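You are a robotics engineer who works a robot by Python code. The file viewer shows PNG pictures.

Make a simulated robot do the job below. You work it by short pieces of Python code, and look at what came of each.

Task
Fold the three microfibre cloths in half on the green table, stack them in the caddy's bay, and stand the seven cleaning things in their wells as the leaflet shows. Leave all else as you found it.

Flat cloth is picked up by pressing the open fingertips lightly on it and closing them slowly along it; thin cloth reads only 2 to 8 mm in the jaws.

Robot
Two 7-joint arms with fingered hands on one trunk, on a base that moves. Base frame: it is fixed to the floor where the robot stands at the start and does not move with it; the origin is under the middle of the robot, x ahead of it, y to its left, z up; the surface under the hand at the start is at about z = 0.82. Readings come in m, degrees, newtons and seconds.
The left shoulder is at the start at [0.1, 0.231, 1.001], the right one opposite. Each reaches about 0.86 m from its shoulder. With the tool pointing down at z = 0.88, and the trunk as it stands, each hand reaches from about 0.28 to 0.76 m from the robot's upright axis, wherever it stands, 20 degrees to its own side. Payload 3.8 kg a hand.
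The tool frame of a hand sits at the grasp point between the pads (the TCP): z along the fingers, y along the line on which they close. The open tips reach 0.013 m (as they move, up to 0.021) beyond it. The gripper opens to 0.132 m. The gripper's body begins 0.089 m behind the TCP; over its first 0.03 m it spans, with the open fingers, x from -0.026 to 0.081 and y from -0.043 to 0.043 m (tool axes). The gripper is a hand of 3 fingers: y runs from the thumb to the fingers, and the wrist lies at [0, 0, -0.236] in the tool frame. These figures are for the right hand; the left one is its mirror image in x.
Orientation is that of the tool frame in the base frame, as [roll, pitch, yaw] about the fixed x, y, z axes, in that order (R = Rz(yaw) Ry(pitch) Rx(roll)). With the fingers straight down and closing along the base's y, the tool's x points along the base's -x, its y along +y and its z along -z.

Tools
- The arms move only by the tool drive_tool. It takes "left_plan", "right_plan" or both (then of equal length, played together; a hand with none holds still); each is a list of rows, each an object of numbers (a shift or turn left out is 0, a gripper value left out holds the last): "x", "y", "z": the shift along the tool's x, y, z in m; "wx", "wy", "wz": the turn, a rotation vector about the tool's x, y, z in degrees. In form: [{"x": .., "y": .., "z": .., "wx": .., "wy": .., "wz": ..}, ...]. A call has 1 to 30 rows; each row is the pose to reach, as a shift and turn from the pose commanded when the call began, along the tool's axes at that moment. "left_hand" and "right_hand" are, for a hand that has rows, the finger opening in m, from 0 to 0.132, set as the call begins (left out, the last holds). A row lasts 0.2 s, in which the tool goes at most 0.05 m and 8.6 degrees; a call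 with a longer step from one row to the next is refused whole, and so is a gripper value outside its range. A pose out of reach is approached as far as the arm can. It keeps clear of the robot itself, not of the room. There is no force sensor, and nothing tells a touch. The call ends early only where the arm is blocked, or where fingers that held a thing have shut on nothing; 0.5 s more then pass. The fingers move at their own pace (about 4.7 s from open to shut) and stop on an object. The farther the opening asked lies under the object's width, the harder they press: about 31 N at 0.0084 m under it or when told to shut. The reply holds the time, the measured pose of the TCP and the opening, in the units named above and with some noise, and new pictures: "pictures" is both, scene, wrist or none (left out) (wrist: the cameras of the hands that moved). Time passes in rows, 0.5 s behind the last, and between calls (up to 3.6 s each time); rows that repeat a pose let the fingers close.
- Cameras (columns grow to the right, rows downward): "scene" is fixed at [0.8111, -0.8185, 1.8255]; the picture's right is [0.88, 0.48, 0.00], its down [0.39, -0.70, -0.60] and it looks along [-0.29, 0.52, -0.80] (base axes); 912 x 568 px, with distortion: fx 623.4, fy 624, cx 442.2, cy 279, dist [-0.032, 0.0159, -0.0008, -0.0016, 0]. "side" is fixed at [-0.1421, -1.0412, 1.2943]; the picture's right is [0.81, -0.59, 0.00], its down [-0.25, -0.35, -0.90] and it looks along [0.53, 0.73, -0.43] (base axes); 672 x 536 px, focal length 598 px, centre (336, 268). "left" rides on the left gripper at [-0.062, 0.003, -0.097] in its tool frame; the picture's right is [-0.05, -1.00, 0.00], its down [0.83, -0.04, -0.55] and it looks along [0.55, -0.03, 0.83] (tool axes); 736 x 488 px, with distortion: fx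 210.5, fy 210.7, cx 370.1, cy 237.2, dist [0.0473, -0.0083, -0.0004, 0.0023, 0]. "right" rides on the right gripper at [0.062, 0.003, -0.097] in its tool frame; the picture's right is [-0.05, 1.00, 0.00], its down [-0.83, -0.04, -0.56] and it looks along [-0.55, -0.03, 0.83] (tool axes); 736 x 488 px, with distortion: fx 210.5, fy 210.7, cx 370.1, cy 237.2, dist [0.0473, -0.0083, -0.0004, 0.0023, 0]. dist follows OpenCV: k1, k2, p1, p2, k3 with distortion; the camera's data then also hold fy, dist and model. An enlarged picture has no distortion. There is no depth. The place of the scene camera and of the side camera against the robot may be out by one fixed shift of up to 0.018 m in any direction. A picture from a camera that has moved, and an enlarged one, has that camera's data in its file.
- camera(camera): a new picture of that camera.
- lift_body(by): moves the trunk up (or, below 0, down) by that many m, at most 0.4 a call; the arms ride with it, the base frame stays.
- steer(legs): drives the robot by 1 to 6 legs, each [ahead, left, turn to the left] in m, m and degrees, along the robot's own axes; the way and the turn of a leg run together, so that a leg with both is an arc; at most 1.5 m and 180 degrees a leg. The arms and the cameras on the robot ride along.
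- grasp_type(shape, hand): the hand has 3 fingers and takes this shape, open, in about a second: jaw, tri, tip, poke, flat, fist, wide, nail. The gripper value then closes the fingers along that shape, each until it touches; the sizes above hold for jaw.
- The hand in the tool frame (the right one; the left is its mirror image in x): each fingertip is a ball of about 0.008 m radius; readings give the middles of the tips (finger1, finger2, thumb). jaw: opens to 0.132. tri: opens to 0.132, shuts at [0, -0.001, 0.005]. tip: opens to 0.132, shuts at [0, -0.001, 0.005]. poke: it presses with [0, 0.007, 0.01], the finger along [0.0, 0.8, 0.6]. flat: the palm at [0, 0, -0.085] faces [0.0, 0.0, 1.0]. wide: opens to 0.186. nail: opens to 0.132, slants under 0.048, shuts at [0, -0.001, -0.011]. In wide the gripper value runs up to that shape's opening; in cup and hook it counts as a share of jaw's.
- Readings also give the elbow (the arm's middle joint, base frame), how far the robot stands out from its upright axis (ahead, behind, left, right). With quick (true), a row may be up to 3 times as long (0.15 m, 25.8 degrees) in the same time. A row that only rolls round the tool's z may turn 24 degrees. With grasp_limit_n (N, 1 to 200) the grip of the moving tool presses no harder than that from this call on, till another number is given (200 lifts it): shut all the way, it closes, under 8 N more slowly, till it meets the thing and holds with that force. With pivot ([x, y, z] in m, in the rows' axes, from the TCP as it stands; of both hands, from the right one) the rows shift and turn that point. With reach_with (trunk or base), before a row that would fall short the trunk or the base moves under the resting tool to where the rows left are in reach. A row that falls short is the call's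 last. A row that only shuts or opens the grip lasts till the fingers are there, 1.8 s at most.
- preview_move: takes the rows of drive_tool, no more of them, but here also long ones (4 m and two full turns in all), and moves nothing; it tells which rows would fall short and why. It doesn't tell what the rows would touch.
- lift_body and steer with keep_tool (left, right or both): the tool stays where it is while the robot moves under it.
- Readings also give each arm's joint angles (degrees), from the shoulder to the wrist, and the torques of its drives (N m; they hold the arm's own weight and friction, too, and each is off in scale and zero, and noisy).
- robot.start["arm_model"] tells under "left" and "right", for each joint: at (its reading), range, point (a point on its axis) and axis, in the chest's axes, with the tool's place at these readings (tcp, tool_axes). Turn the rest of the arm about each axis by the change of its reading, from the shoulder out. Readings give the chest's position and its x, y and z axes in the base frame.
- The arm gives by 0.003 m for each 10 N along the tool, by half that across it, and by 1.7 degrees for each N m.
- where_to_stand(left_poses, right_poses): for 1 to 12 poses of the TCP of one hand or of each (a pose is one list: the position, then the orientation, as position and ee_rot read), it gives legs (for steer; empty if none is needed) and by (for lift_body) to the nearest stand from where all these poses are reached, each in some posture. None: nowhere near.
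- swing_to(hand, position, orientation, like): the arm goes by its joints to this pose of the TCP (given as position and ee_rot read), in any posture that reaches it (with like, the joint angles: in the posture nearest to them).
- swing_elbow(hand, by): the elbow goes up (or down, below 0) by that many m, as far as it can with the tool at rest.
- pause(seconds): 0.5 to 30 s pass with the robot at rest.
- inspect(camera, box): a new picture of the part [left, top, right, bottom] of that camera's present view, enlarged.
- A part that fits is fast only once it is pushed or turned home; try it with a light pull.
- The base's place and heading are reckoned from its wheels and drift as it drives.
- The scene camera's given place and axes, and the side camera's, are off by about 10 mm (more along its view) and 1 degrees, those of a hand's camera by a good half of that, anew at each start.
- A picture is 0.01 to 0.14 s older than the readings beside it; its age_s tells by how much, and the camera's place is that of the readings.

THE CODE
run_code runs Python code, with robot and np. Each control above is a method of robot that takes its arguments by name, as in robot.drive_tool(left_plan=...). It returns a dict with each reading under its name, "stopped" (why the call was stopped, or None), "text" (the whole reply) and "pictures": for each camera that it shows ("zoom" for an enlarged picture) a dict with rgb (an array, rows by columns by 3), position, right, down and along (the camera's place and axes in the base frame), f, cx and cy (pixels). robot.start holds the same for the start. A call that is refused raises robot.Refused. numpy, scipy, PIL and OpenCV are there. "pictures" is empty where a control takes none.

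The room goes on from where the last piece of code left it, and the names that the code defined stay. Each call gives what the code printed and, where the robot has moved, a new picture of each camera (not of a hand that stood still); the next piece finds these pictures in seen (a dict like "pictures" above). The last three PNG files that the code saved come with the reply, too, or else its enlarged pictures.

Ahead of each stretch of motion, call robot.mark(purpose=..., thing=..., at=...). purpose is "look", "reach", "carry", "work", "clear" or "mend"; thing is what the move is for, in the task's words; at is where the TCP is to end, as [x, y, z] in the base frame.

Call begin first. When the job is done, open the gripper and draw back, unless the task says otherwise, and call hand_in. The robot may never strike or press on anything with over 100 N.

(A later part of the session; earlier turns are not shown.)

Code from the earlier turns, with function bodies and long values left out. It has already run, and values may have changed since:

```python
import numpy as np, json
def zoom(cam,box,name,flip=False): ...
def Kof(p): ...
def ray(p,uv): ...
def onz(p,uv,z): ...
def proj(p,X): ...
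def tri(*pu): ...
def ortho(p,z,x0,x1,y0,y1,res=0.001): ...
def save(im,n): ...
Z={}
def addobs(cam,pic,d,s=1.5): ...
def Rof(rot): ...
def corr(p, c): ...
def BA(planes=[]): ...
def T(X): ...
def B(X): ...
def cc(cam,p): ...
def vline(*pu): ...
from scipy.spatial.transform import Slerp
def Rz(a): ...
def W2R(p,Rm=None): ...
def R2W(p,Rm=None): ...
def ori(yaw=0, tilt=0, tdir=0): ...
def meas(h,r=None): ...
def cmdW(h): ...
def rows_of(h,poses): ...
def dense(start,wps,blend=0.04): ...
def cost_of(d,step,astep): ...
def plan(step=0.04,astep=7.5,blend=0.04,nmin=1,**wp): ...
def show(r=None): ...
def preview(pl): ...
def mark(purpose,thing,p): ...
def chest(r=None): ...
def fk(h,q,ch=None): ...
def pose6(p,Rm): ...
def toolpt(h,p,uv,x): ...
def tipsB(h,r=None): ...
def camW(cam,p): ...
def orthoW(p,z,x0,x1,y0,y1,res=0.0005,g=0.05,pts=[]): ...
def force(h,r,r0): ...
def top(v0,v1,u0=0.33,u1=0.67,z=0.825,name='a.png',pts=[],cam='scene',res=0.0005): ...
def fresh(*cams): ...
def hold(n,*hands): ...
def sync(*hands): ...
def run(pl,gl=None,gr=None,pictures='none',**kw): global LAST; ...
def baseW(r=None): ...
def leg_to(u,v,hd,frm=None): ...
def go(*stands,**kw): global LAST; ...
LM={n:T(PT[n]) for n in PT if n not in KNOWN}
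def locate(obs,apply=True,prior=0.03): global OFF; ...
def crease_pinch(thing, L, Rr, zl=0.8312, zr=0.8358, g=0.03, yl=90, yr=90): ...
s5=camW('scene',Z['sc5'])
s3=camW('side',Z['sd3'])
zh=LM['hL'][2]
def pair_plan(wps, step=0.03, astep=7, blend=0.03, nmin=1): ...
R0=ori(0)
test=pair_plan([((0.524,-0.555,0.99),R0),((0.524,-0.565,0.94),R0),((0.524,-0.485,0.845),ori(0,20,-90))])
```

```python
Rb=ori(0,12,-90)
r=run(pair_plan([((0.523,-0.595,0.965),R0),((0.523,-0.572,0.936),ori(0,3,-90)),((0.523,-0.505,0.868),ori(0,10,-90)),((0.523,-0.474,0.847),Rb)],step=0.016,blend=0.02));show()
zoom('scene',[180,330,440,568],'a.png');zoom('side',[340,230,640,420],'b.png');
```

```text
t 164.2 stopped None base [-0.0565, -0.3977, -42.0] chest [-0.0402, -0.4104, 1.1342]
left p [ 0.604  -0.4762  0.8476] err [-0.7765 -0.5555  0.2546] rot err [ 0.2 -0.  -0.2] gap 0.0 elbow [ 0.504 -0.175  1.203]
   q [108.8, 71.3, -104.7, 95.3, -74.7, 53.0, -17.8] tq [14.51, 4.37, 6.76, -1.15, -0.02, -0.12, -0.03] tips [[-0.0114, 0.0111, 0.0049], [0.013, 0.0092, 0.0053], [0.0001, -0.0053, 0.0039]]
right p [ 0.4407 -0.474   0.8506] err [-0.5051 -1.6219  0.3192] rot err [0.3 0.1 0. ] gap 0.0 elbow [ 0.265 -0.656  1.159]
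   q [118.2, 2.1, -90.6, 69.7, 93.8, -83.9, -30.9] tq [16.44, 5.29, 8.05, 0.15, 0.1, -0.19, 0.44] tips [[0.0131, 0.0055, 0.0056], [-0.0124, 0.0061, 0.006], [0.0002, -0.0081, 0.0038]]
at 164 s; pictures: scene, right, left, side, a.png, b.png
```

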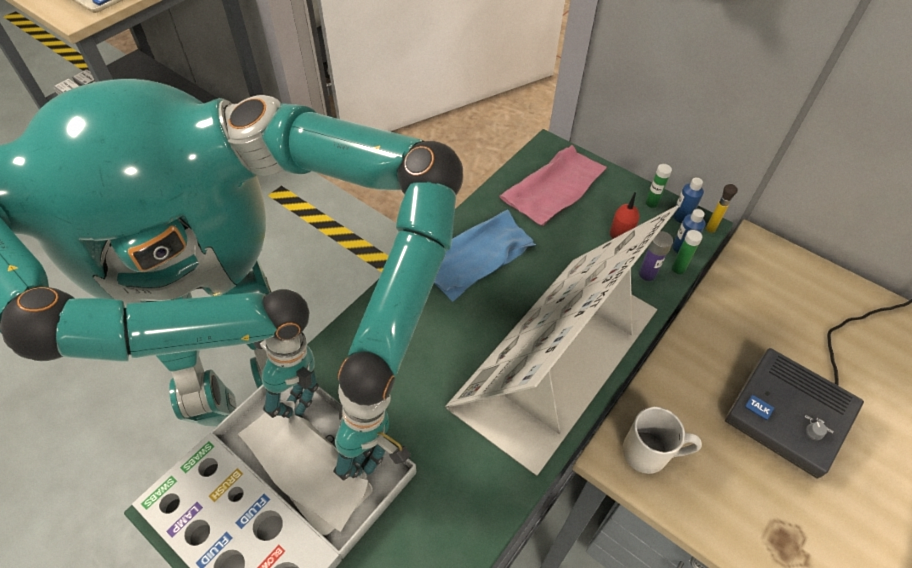

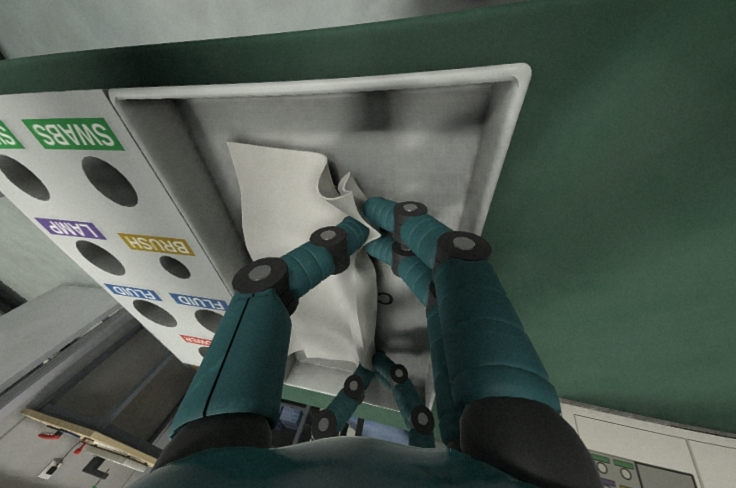

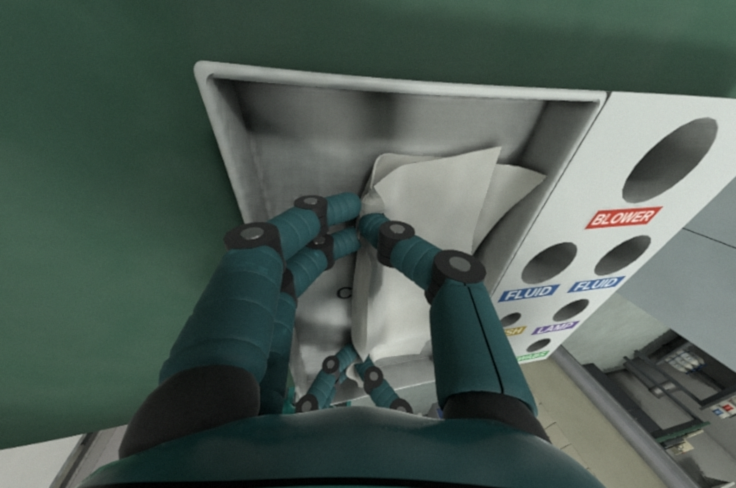

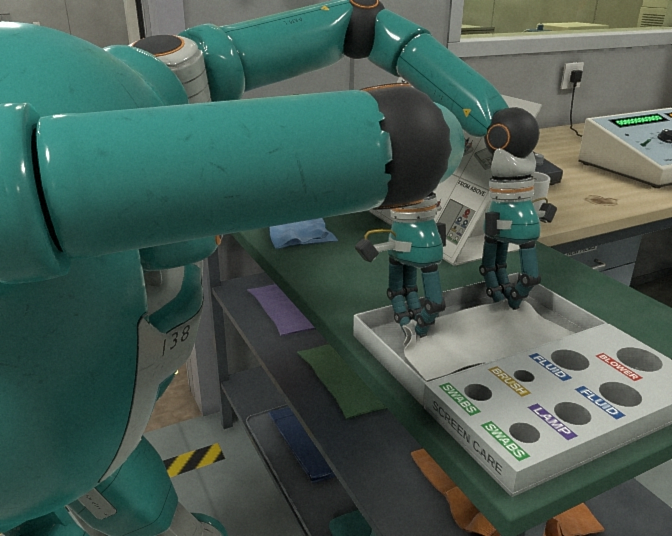

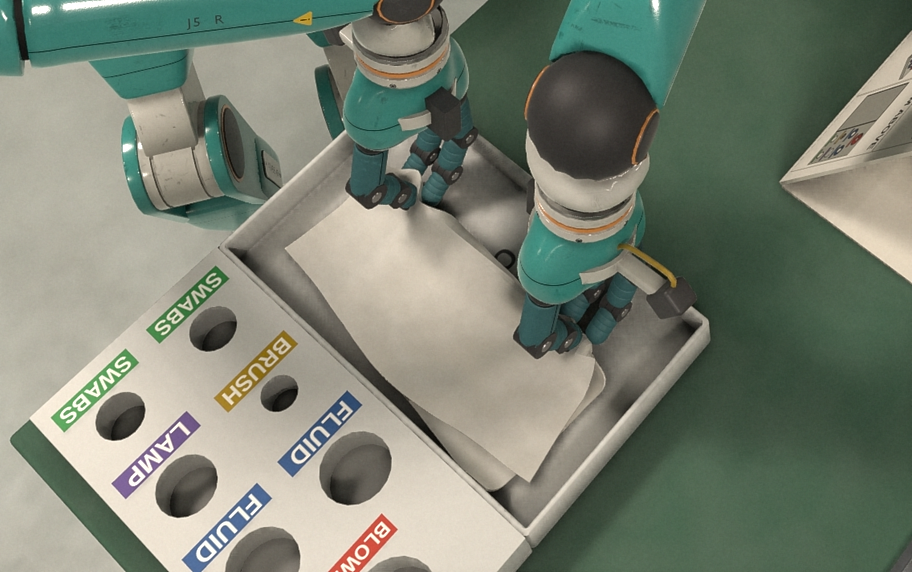

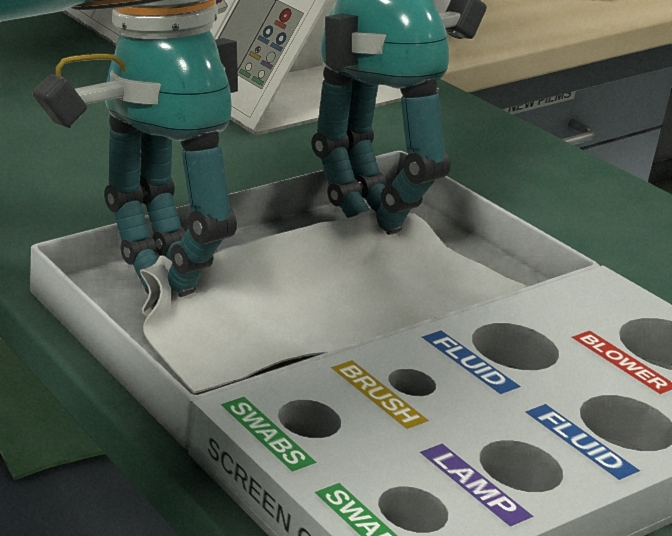

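```python
Rb=ori(0,6,-90)
r=run(pair_plan([((0.523,-0.466,0.846),Rb)],step=0.008))
mark('clear','white microfibre cloth',(0.605,-0.48,0.91))
def release_bay(zup=0.91,g=0.035):
    (a,Ra),(b,Rq)=cmdW('left'),cmdW('right')
    d=[np.array([0,-0.0012*(i+1),0.0025*(i+1)]) for i in range(6)]
    run({'left':[(a+x,Ra) for x in d],'right':[(b+x,Rq) for x in d]},gl=g,gr=g)
    run(plan(left=[((a[0],a[1]-0.012,zup),R0)],right=[((b[0],b[1]-0.012,zup+0.004),R0)],step=0.025));show()
def baypics(z=0.83):
    fresh('left','right')
    save(np.vstack([orthoW(camW('left',seen['left']),z-0.003,0.52,0.70,-0.62,-0.39),orthoW(camW('right',seen['right']),z+0.001,0.35,0.52,-0.62,-0.39)]),'c.png')
    zoom('scene',[190,340,440,568],'a.png');zoom('side',[340,230,640,420],'b.png')
release_bay();baypics()
```

```text
t 168.9 stopped None base [-0.0565, -0.3977, -42.0] chest [-0.0401, -0.4104, 1.134]
left p [ 0.6039 -0.4802  0.9097] err [-0.8771 -0.5443 -0.3   ] rot err [-0.1 -0.1  0. ] gap 0.0353 elbow [ 0.501 -0.214  1.236]
   q [118.4, 65.7, -105.8, 89.9, -71.3, 70.4, -15.5] tq [15.05, 2.99, 6.87, -1.56, -0.1, -0.01, -0.01] tips [[-0.0126, 0.0266, 0.0048], [0.0123, 0.0255, 0.0045], [0.0005, -0.0271, 0.0042]]
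right p [ 0.4403 -0.4767  0.9146] err [-0.9331 -0.3308  0.6   ] rot err [0.1 0.1 0. ] gap 0.0347 elbow [ 0.255 -0.709  1.184]
   q [118.8, 12.5, -82.2, 77.2, 99.2, -82.7, -33.1] tq [17.15, 3.93, 8.92, -0.35, 0.16, -0.09, 0.31] tips [[0.0122, 0.0253, 0.0044], [-0.0119, 0.0261, 0.0045], [-0.0001, -0.0257, 0.0042]]
at 169 s; pictures: scene, right, left, side, c.png, a.png, b.png
```

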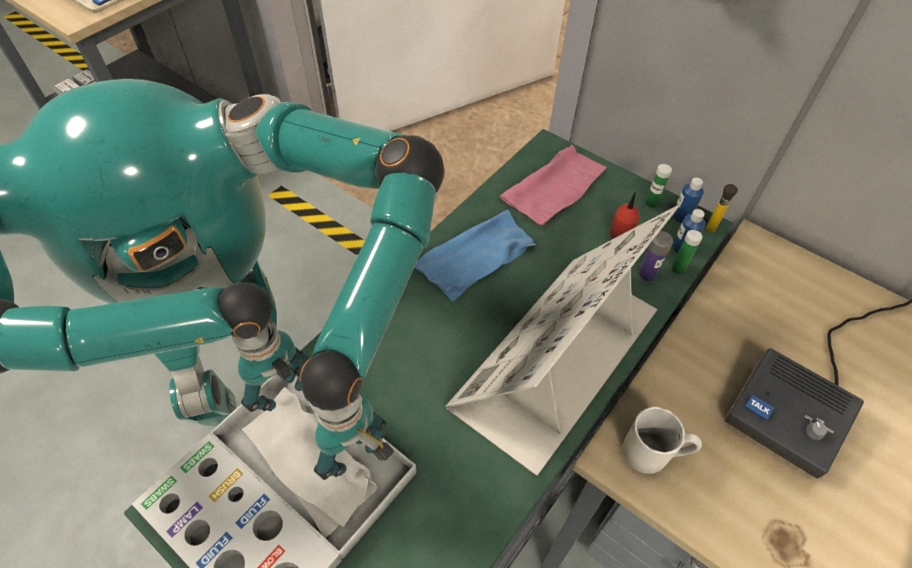

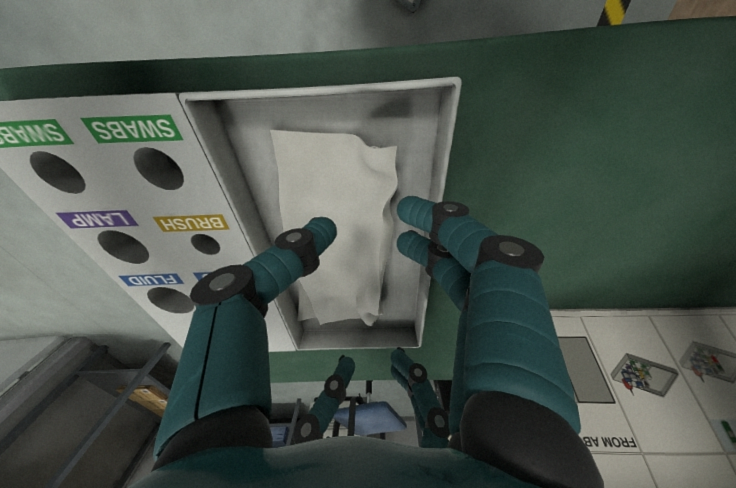

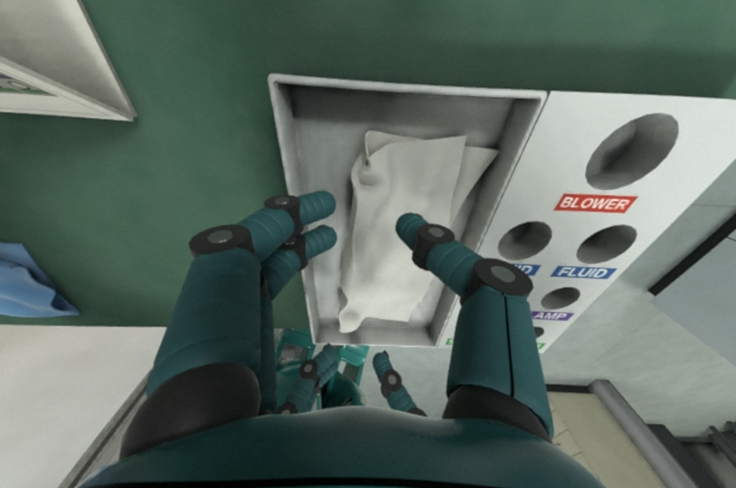

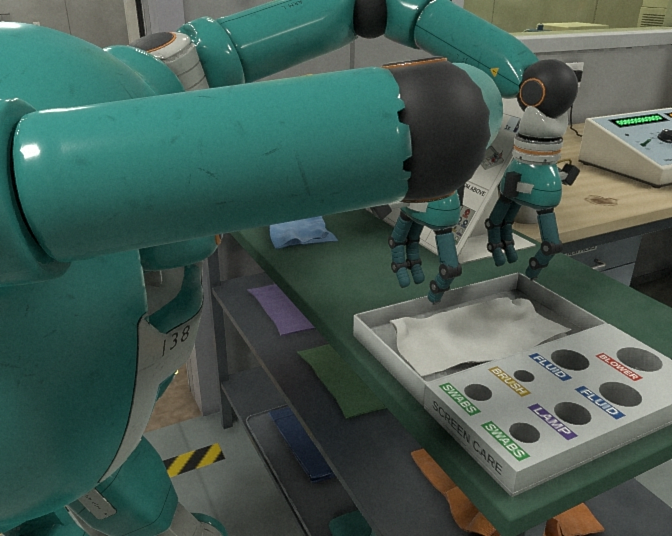

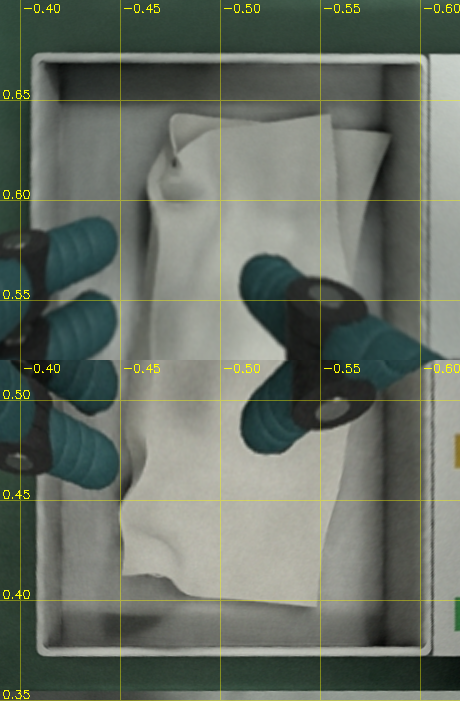

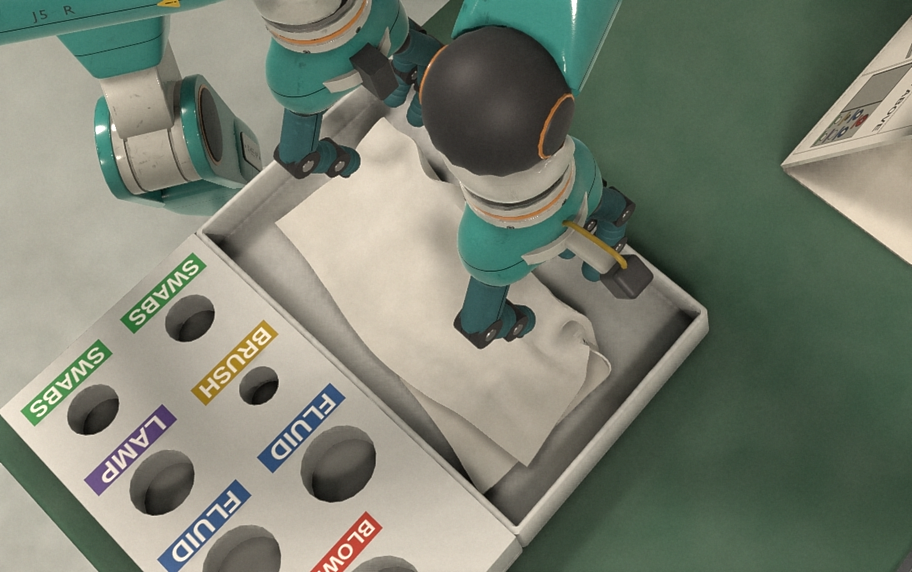

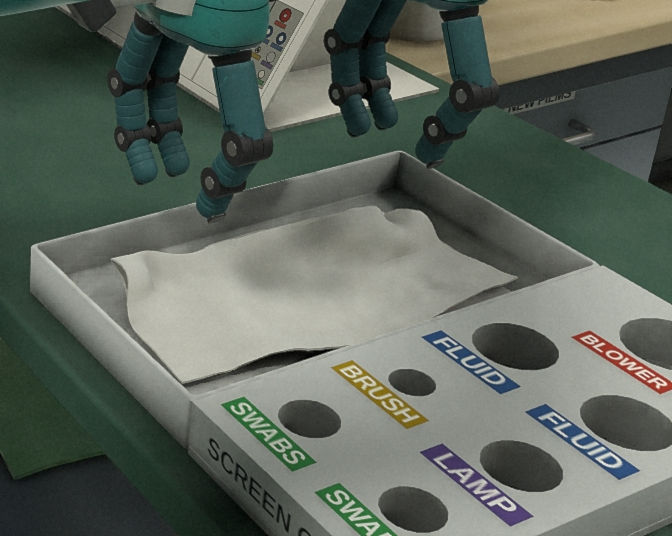

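```python
zoom('right',[250,100,430,230],'a.png');zoom('side',[375,300,465,385],'b.png');zoom('left',[330,100,520,230],'c.png');
```

```text
at 169 s; pictures: a.png, b.png, c.png
```

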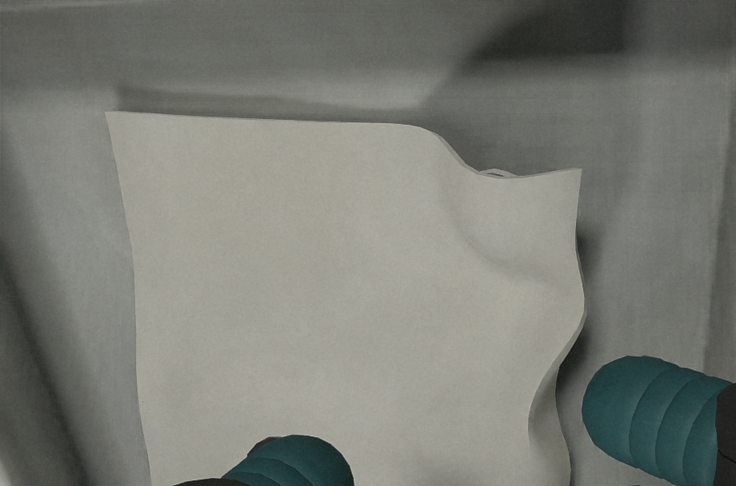

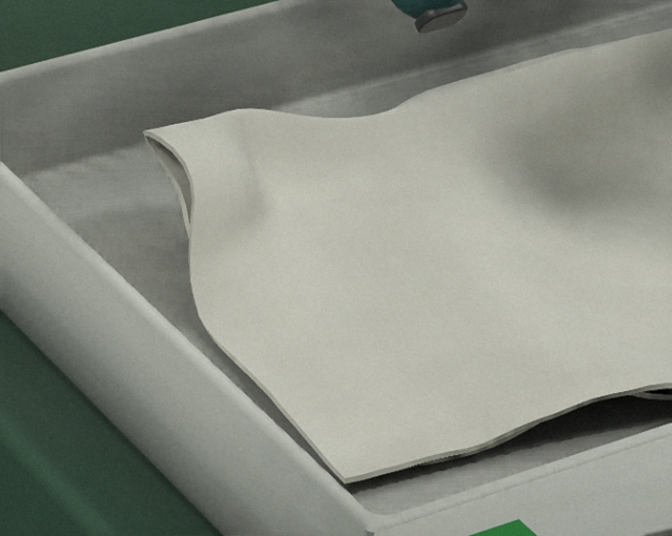

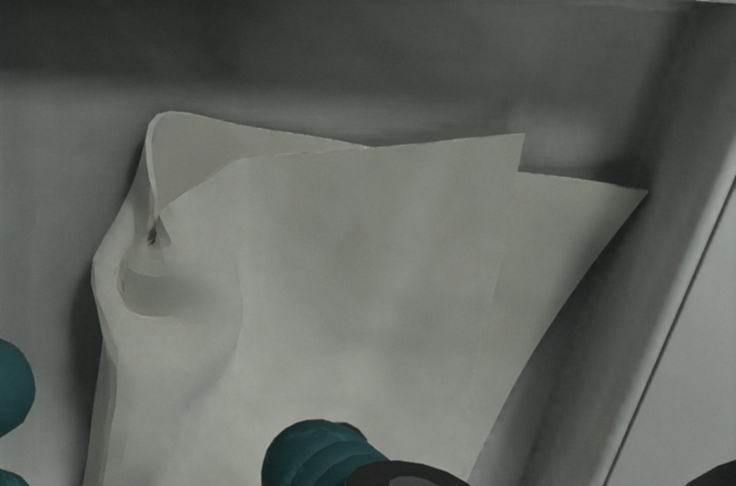

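```python
Rd=ori(0,-10,-90)
mark('work','white microfibre cloth',(0.615,-0.535,0.8415))
r=run(plan(left=[((0.615,-0.508,0.875),Rd),((0.615,-0.508,0.853),Rd)],right=[((0.43,-0.48,0.878),R0),((0.43,-0.48,0.854),R0)],step=0.02,blend=0.015))
r=run(plan(left=[((0.615,-0.508,0.8412),Rd)],right=[((0.43,-0.48,0.842),R0)],step=0.005));show()
zl=min(0.8412,meas('left')[0][2]-0.0008) if meas('left')[0][2]<0.8418 else meas('left')[0][2]-0.0008
r=run(plan(left=[((0.615,-0.510,zl),Rd),((0.613,-0.533,zl),Rd)],step=0.006,blend=0.001));show()
mark('clear','white microfibre cloth',(0.605,-0.50,0.92))
r=run(plan(left=[((0.613,-0.533,0.88),Rd),((0.605,-0.50,0.925),R0)],right=[((0.43,-0.48,0.88),R0),((0.44,-0.49,0.93),R0)],step=0.025));baypics()
```

```text
t 171.8 stopped None base [-0.0565, -0.3977, -42.0] chest [-0.0409, -0.4098, 1.135]
left p [ 0.614  -0.5083  0.8427] err [-1.0056 -0.3187  1.5   ] rot err [-0.2 -0.   0. ] gap 0.0353 elbow [ 0.504 -0.296  1.192]
   q [112.1, 49.7, -107.9, 73.2, -72.4, 74.3, -16.6] tq [14.83, 4.31, 5.48, -1.23, -0.13, 0.17, -0.04] tips [[-0.0126, 0.0266, 0.0048], [0.0123, 0.0255, 0.0045], [0.0002, -0.0262, 0.0039]]
right p [ 0.4296 -0.4799  0.8434] err [-0.4022  0.1491  1.4   ] rot err [-0.1 -0.   0. ] gap 0.035 elbow [ 0.256 -0.712  1.147]
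   q [112.7, 11.2, -87.5, 79.1, 93.8, -76.6, -31.0] tq [15.65, 3.21, 8.38, 0.18, 0.16, 0.08, 0.41] tips [[0.0122, 0.0253, 0.0044], [-0.0119, 0.0261, 0.0045], [-0.0001, -0.0257, 0.0042]]
t 173.4 stopped None base [-0.0565, -0.3977, -42.0] chest [-0.0407, -0.4097, 1.1348]
left p [ 0.6125 -0.5328  0.8432] err [-0.5231  0.2318  1.3   ] rot err [-0.2 -0.   0.1] gap 0.0347 elbow [ 0.5   -0.318  1.186]
   q [111.9, 45.6, -106.9, 68.3, -71.6, 75.7, -17.0] tq [16.08, 3.94, 5.27, -0.63, 0.1, -0.09, 0.06] tips [[-0.0126, 0.0266, 0.0048], [0.0123, 0.0255, 0.0045], [0.0006, -0.0276, 0.0035]]
right p [ 0.4297 -0.4796  0.8432] err [-0.3389  0.3636  1.2   ] rot err [-0.1 -0.   0. ] gap 0.0356 elbow [ 0.256 -0.712  1.147]
   q [112.8, 11.1, -87.5, 79.1, 93.8, -76.6, -31.0] tq [14.94, 3.49, 8.14, 0.37, 0.15, 0.04, 0.43] tips [[0.0122, 0.0253, 0.0044], [-0.0119, 0.0261, 0.0045], [-0.0003, -0.0264, 0.0048]]
at 175 s; pictures: scene, right, left, side, c.png, a.png, b.png
```

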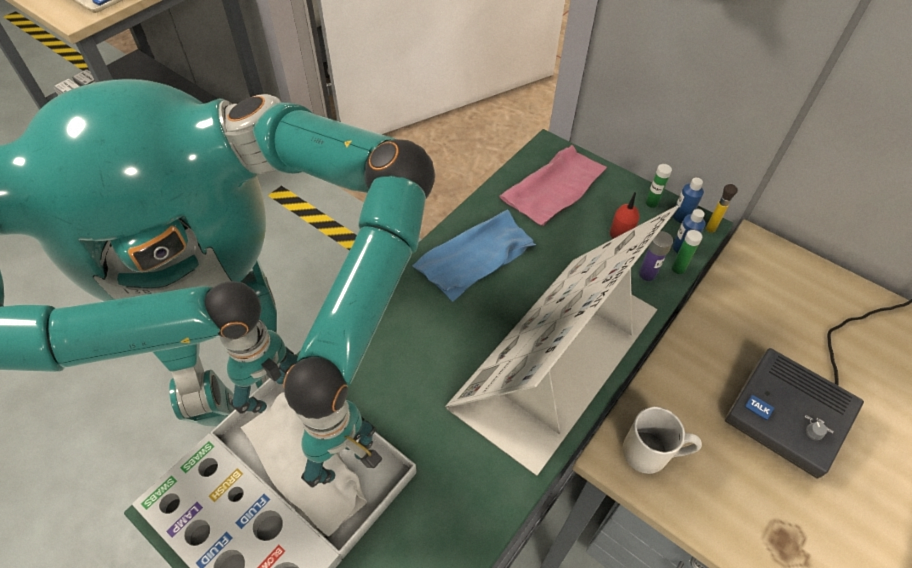

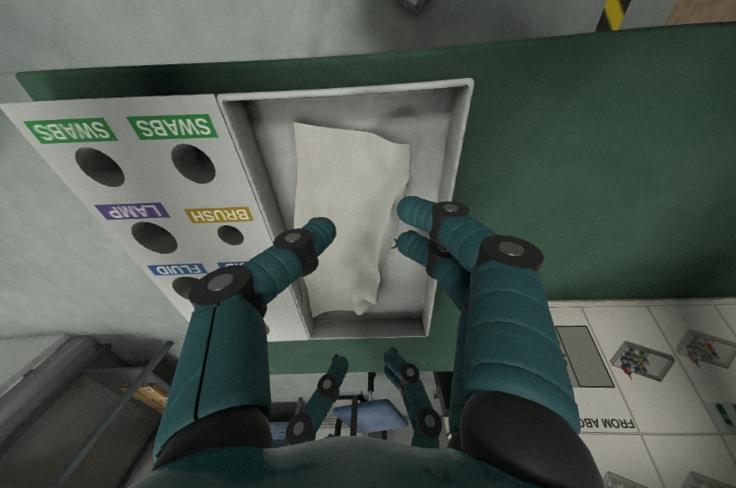

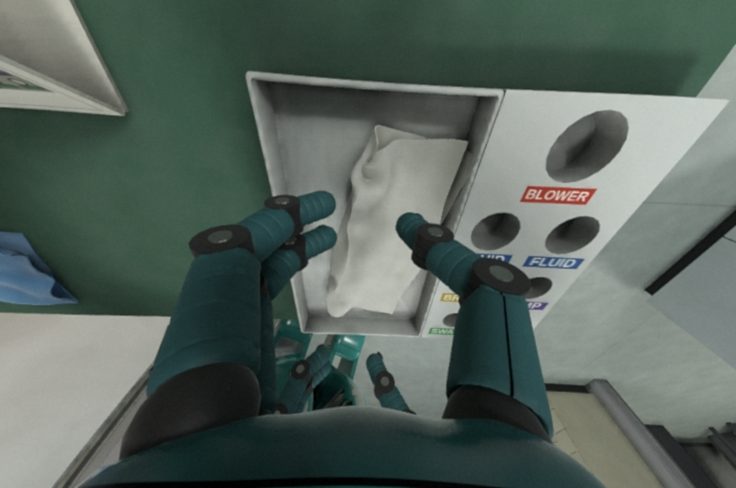

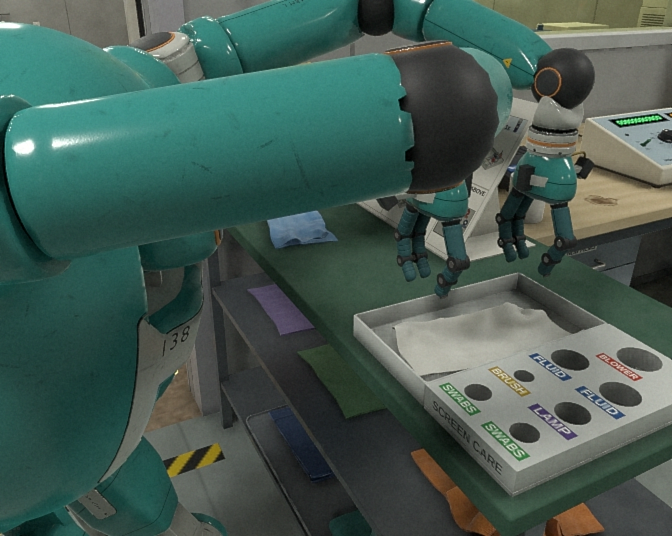

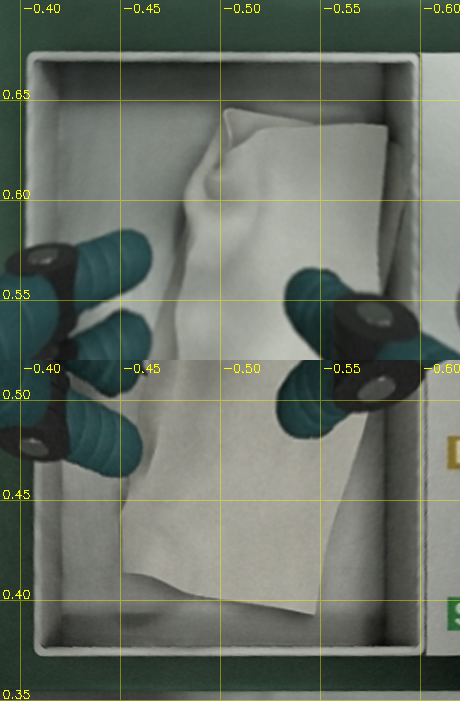

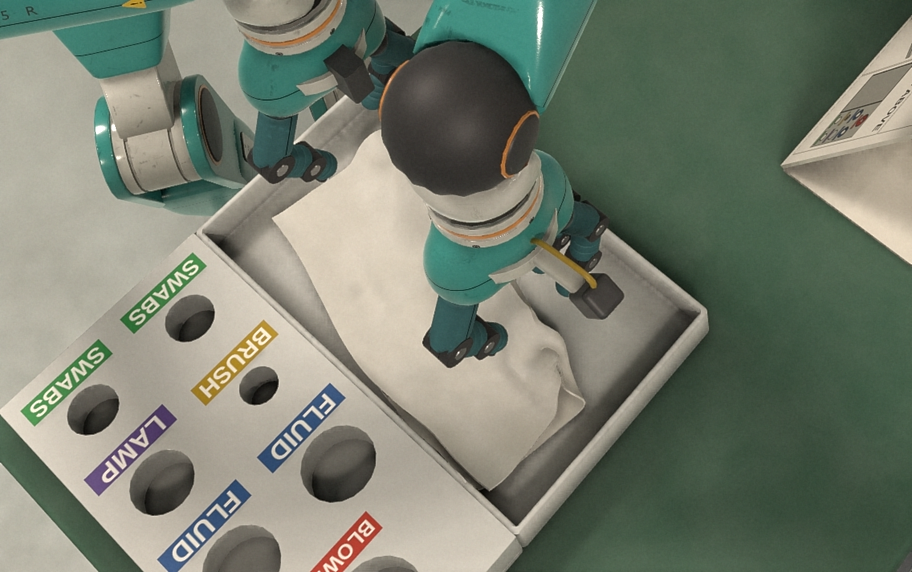

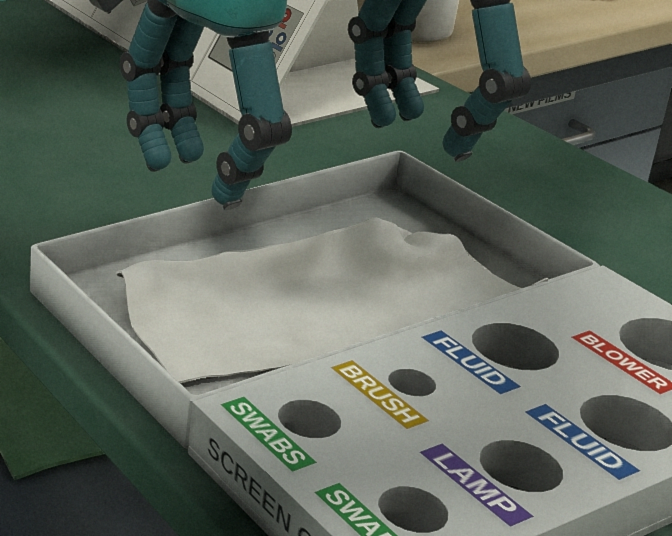

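```python
Re=ori(0,-0.8,-90)
mark('mend','white microfibre cloth',(0.612,-0.487,0.838))
r=run(plan(left=[((0.612,-0.531,0.88),Re),((0.612,-0.531,0.85),Re)],step=0.02,blend=0.015))
r=run(plan(left=[((0.612,-0.531,0.838),Re)],step=0.005));show()
zl=meas('left')[0][2]-0.0015
r=run(plan(left=[((0.612,-0.529,zl),Re),((0.612,-0.499,zl),Re)],step=0.007,blend=0.001))
r=run({'left':[(np.array([0.612,-0.499+min(0.011,0.0027*(i+1)),zl]),Re) for i in range(6)]},gl=0.057);show()
mark('clear','white microfibre cloth',(0.605,-0.49,0.925))
r=run(plan(left=[((0.612,-0.49,0.88),Re),((0.605,-0.49,0.925),R0)],step=0.025),gl=0.05);baypics()
```

```text
t 177.8 stopped None base [-0.0565, -0.3977, -42.0] chest [-0.0403, -0.4102, 1.1337]
left p [ 0.6113 -0.5318  0.8393] err [-0.7189 -0.7631  1.3   ] rot err [ 0.  -0.1  0. ] gap 0.0343 elbow [ 0.508 -0.278  1.19 ]
   q [111.2, 52.9, -105.6, 77.2, -72.5, 66.3, -15.9] tq [15.1, 4.4, 5.77, -1.54, -0.1, -0.02, -0.01] tips [[-0.0124, 0.0253, 0.0042], [0.0123, 0.0255, 0.0045], [0.0006, -0.0272, 0.0039]]
right p [ 0.4389 -0.4898  0.9302] err [-1.11    0.2307  0.2   ] rot err [-0.   0.1  0. ] gap 0.0356 elbow [ 0.251 -0.72   1.195]
   q [120.0, 15.1, -81.8, 78.7, 100.7, -83.5, -33.9] tq [16.45, 4.37, 8.48, -0.31, 0.08, 0.03, 0.38] tips [[0.0122, 0.0253, 0.0044], [-0.0119, 0.0261, 0.0045], [-0.0003, -0.0264, 0.0048]]
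t 181.3 stopped None base [-0.0565, -0.3977, -42.0] chest [-0.0402, -0.4102, 1.1339]
left p [ 0.6114 -0.488   0.8378] err [-0.6319  0.0369  0.    ] rot err [ 0. -0.  0.] gap 0.035 elbow [ 0.509 -0.241  1.201]
   q [111.9, 59.9, -108.2, 84.7, -73.6, 63.9, -15.9] tq [16.21, 3.57, 6.36, -1.09, 0.01, 0.04, 0.01] tips [[-0.012, 0.0257, 0.0043], [0.0123, 0.0208, 0.0039], [-0.0005, -0.0228, 0.0027]]
right p [ 0.439  -0.4898  0.9302] err [-1.0116  0.2483  0.2   ] rot err [-0.   0.1  0. ] gap 0.0356 elbow [ 0.251 -0.719  1.195]
   q [119.9, 15.1, -81.8, 78.7, 100.7, -83.5, -33.9] tq [17.24, 4.61, 8.53, -0.2, 0.04, -0.03, 0.37] tips [[0.0122, 0.0253, 0.0044], [-0.0119, 0.0261, 0.0045], [-0.0003, -0.0264, 0.0048]]
at 183 s; pictures: scene, left, side, c.png, a.png, b.png
```

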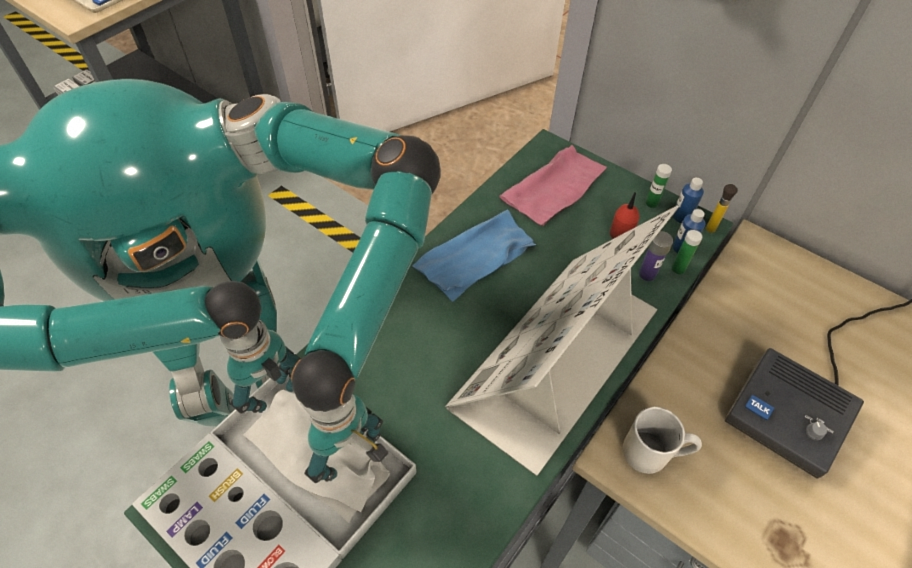

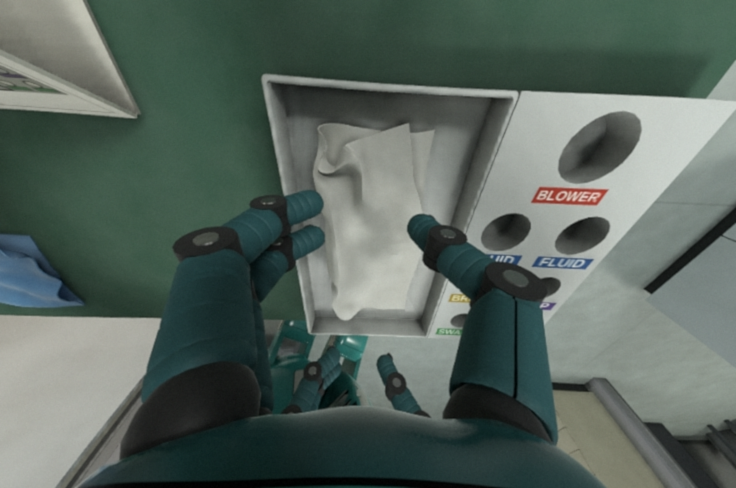

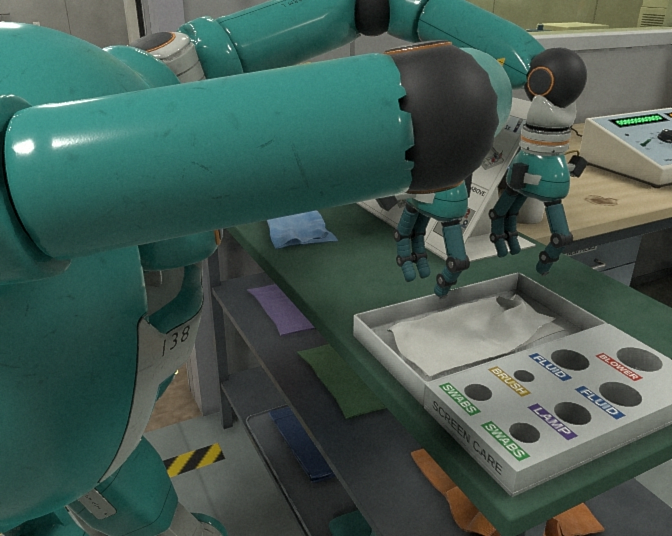

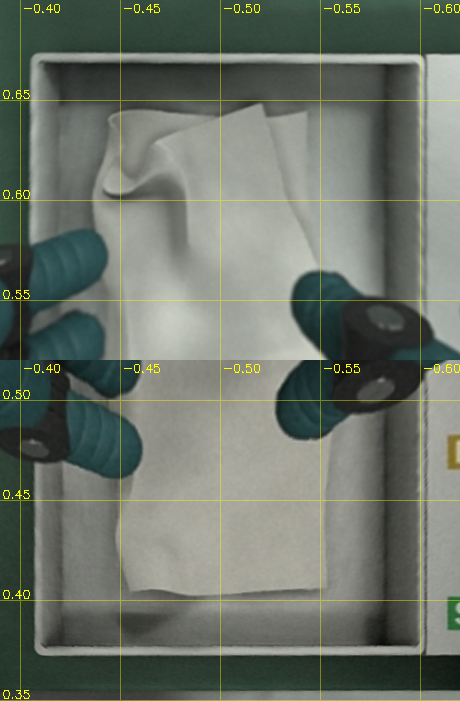

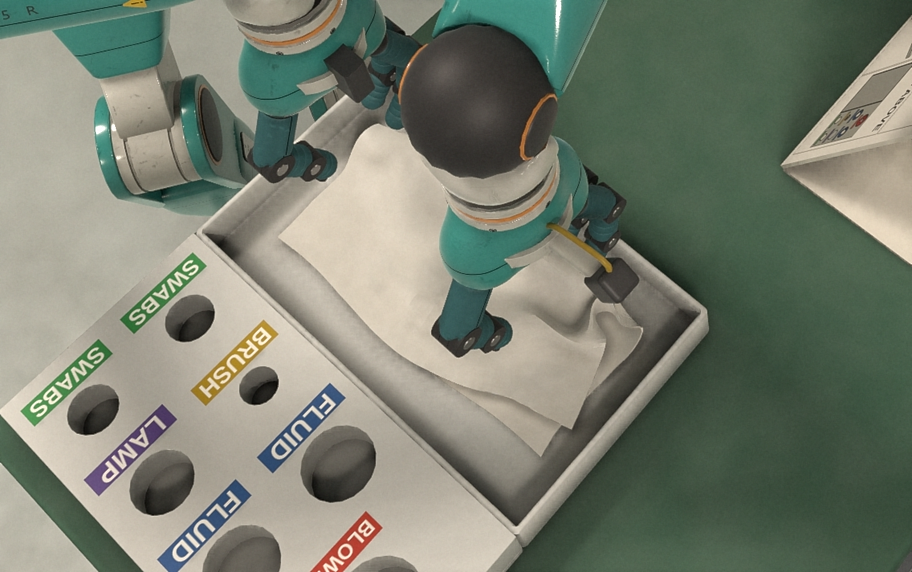

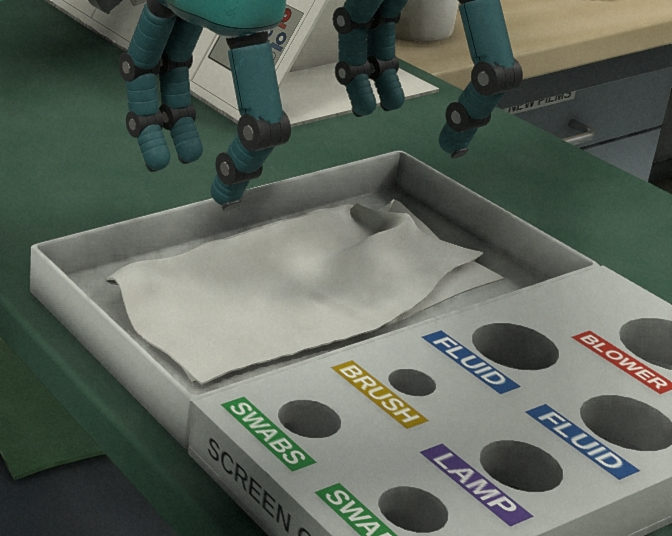

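```python
zoom('left',[295,100,455,230],'a.png');zoom('side',[480,280,570,350],'b.png');zoom('scene',[320,450,410,535],'c.png');
```

```text
at 183 s; pictures: a.png, b.png, c.png
```

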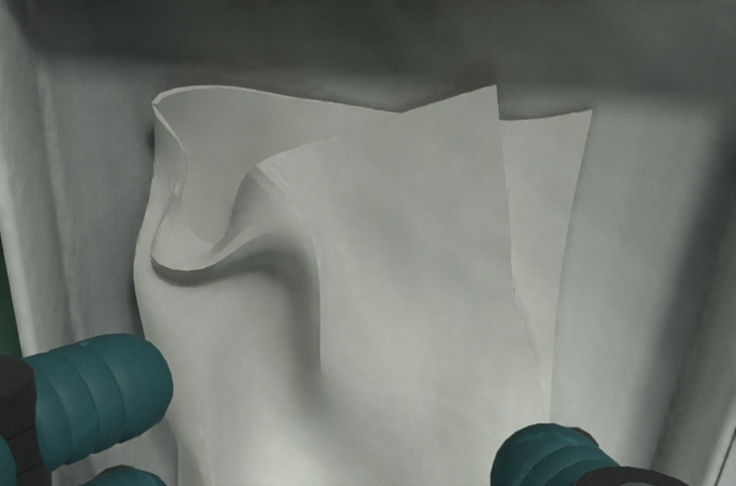

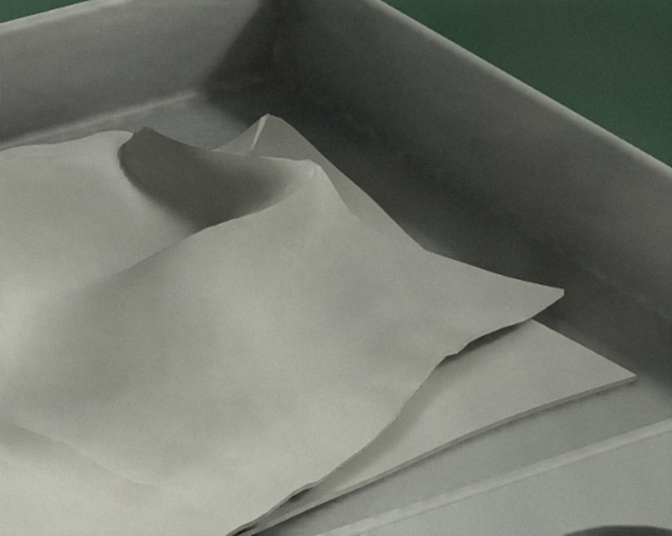

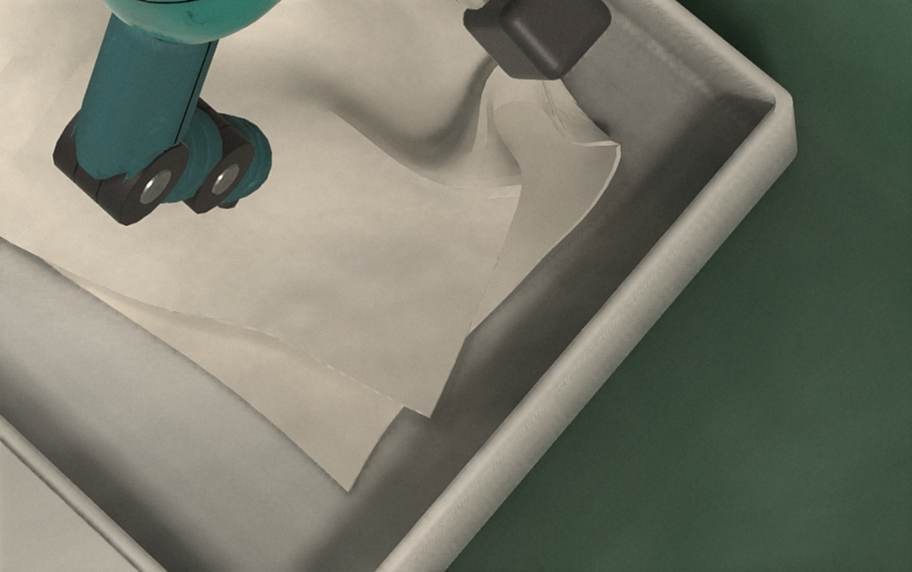

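```python
mark('mend','white microfibre cloth',(0.635,-0.492,0.843))
r=run(plan(left=[((0.568,-0.492,0.88),R0),((0.568,-0.492,0.8435),R0)],right=[((0.425,-0.49,0.88),R0),((0.425,-0.49,0.8422),R0)],step=0.014,blend=0.015));show()
r=run(plan(left=[((0.636,-0.492,0.8425),R0)],step=0.01))
mark('clear','white microfibre cloth',(0.605,-0.49,0.93))
r=run(plan(left=[((0.636,-0.492,0.885),R0),((0.605,-0.49,0.93),R0)],right=[((0.425,-0.49,0.885),R0),((0.44,-0.49,0.934),R0)],step=0.025));baypics()
```

```text
t 185.2 stopped None base [-0.0565, -0.3977, -42.0] chest [-0.0405, -0.4101, 1.1339]
left p [ 0.5669 -0.4921  0.8437] err [-1.1055 -0.0601  0.2   ] rot err [-0.1  0.1 -0.1] gap 0.0508 elbow [ 0.507 -0.231  1.213]
   q [114.0, 62.0, -108.4, 95.4, -76.7, 62.1, -6.9] tq [14.54, 3.34, 6.14, -1.17, -0.15, -0.03, 0.03] tips [[-0.0127, 0.0329, 0.0049], [0.0125, 0.0331, 0.0049], [0.0, -0.0336, 0.0038]]
right p [ 0.4248 -0.49    0.8439] err [-0.1978  0.0466  1.7   ] rot err [0.1 0.  0. ] gap 0.036 elbow [ 0.253 -0.724  1.15 ]
   q [113.1, 13.4, -88.1, 81.8, 94.2, -75.9, -30.6] tq [14.74, 3.35, 7.57, 0.09, -0.04, 0.06, 0.37] tips [[0.0122, 0.0253, 0.0044], [-0.0119, 0.0261, 0.0045], [-0.0003, -0.0264, 0.0048]]
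at 189 s; pictures: scene, right, left, side, c.png, a.png, b.png
```

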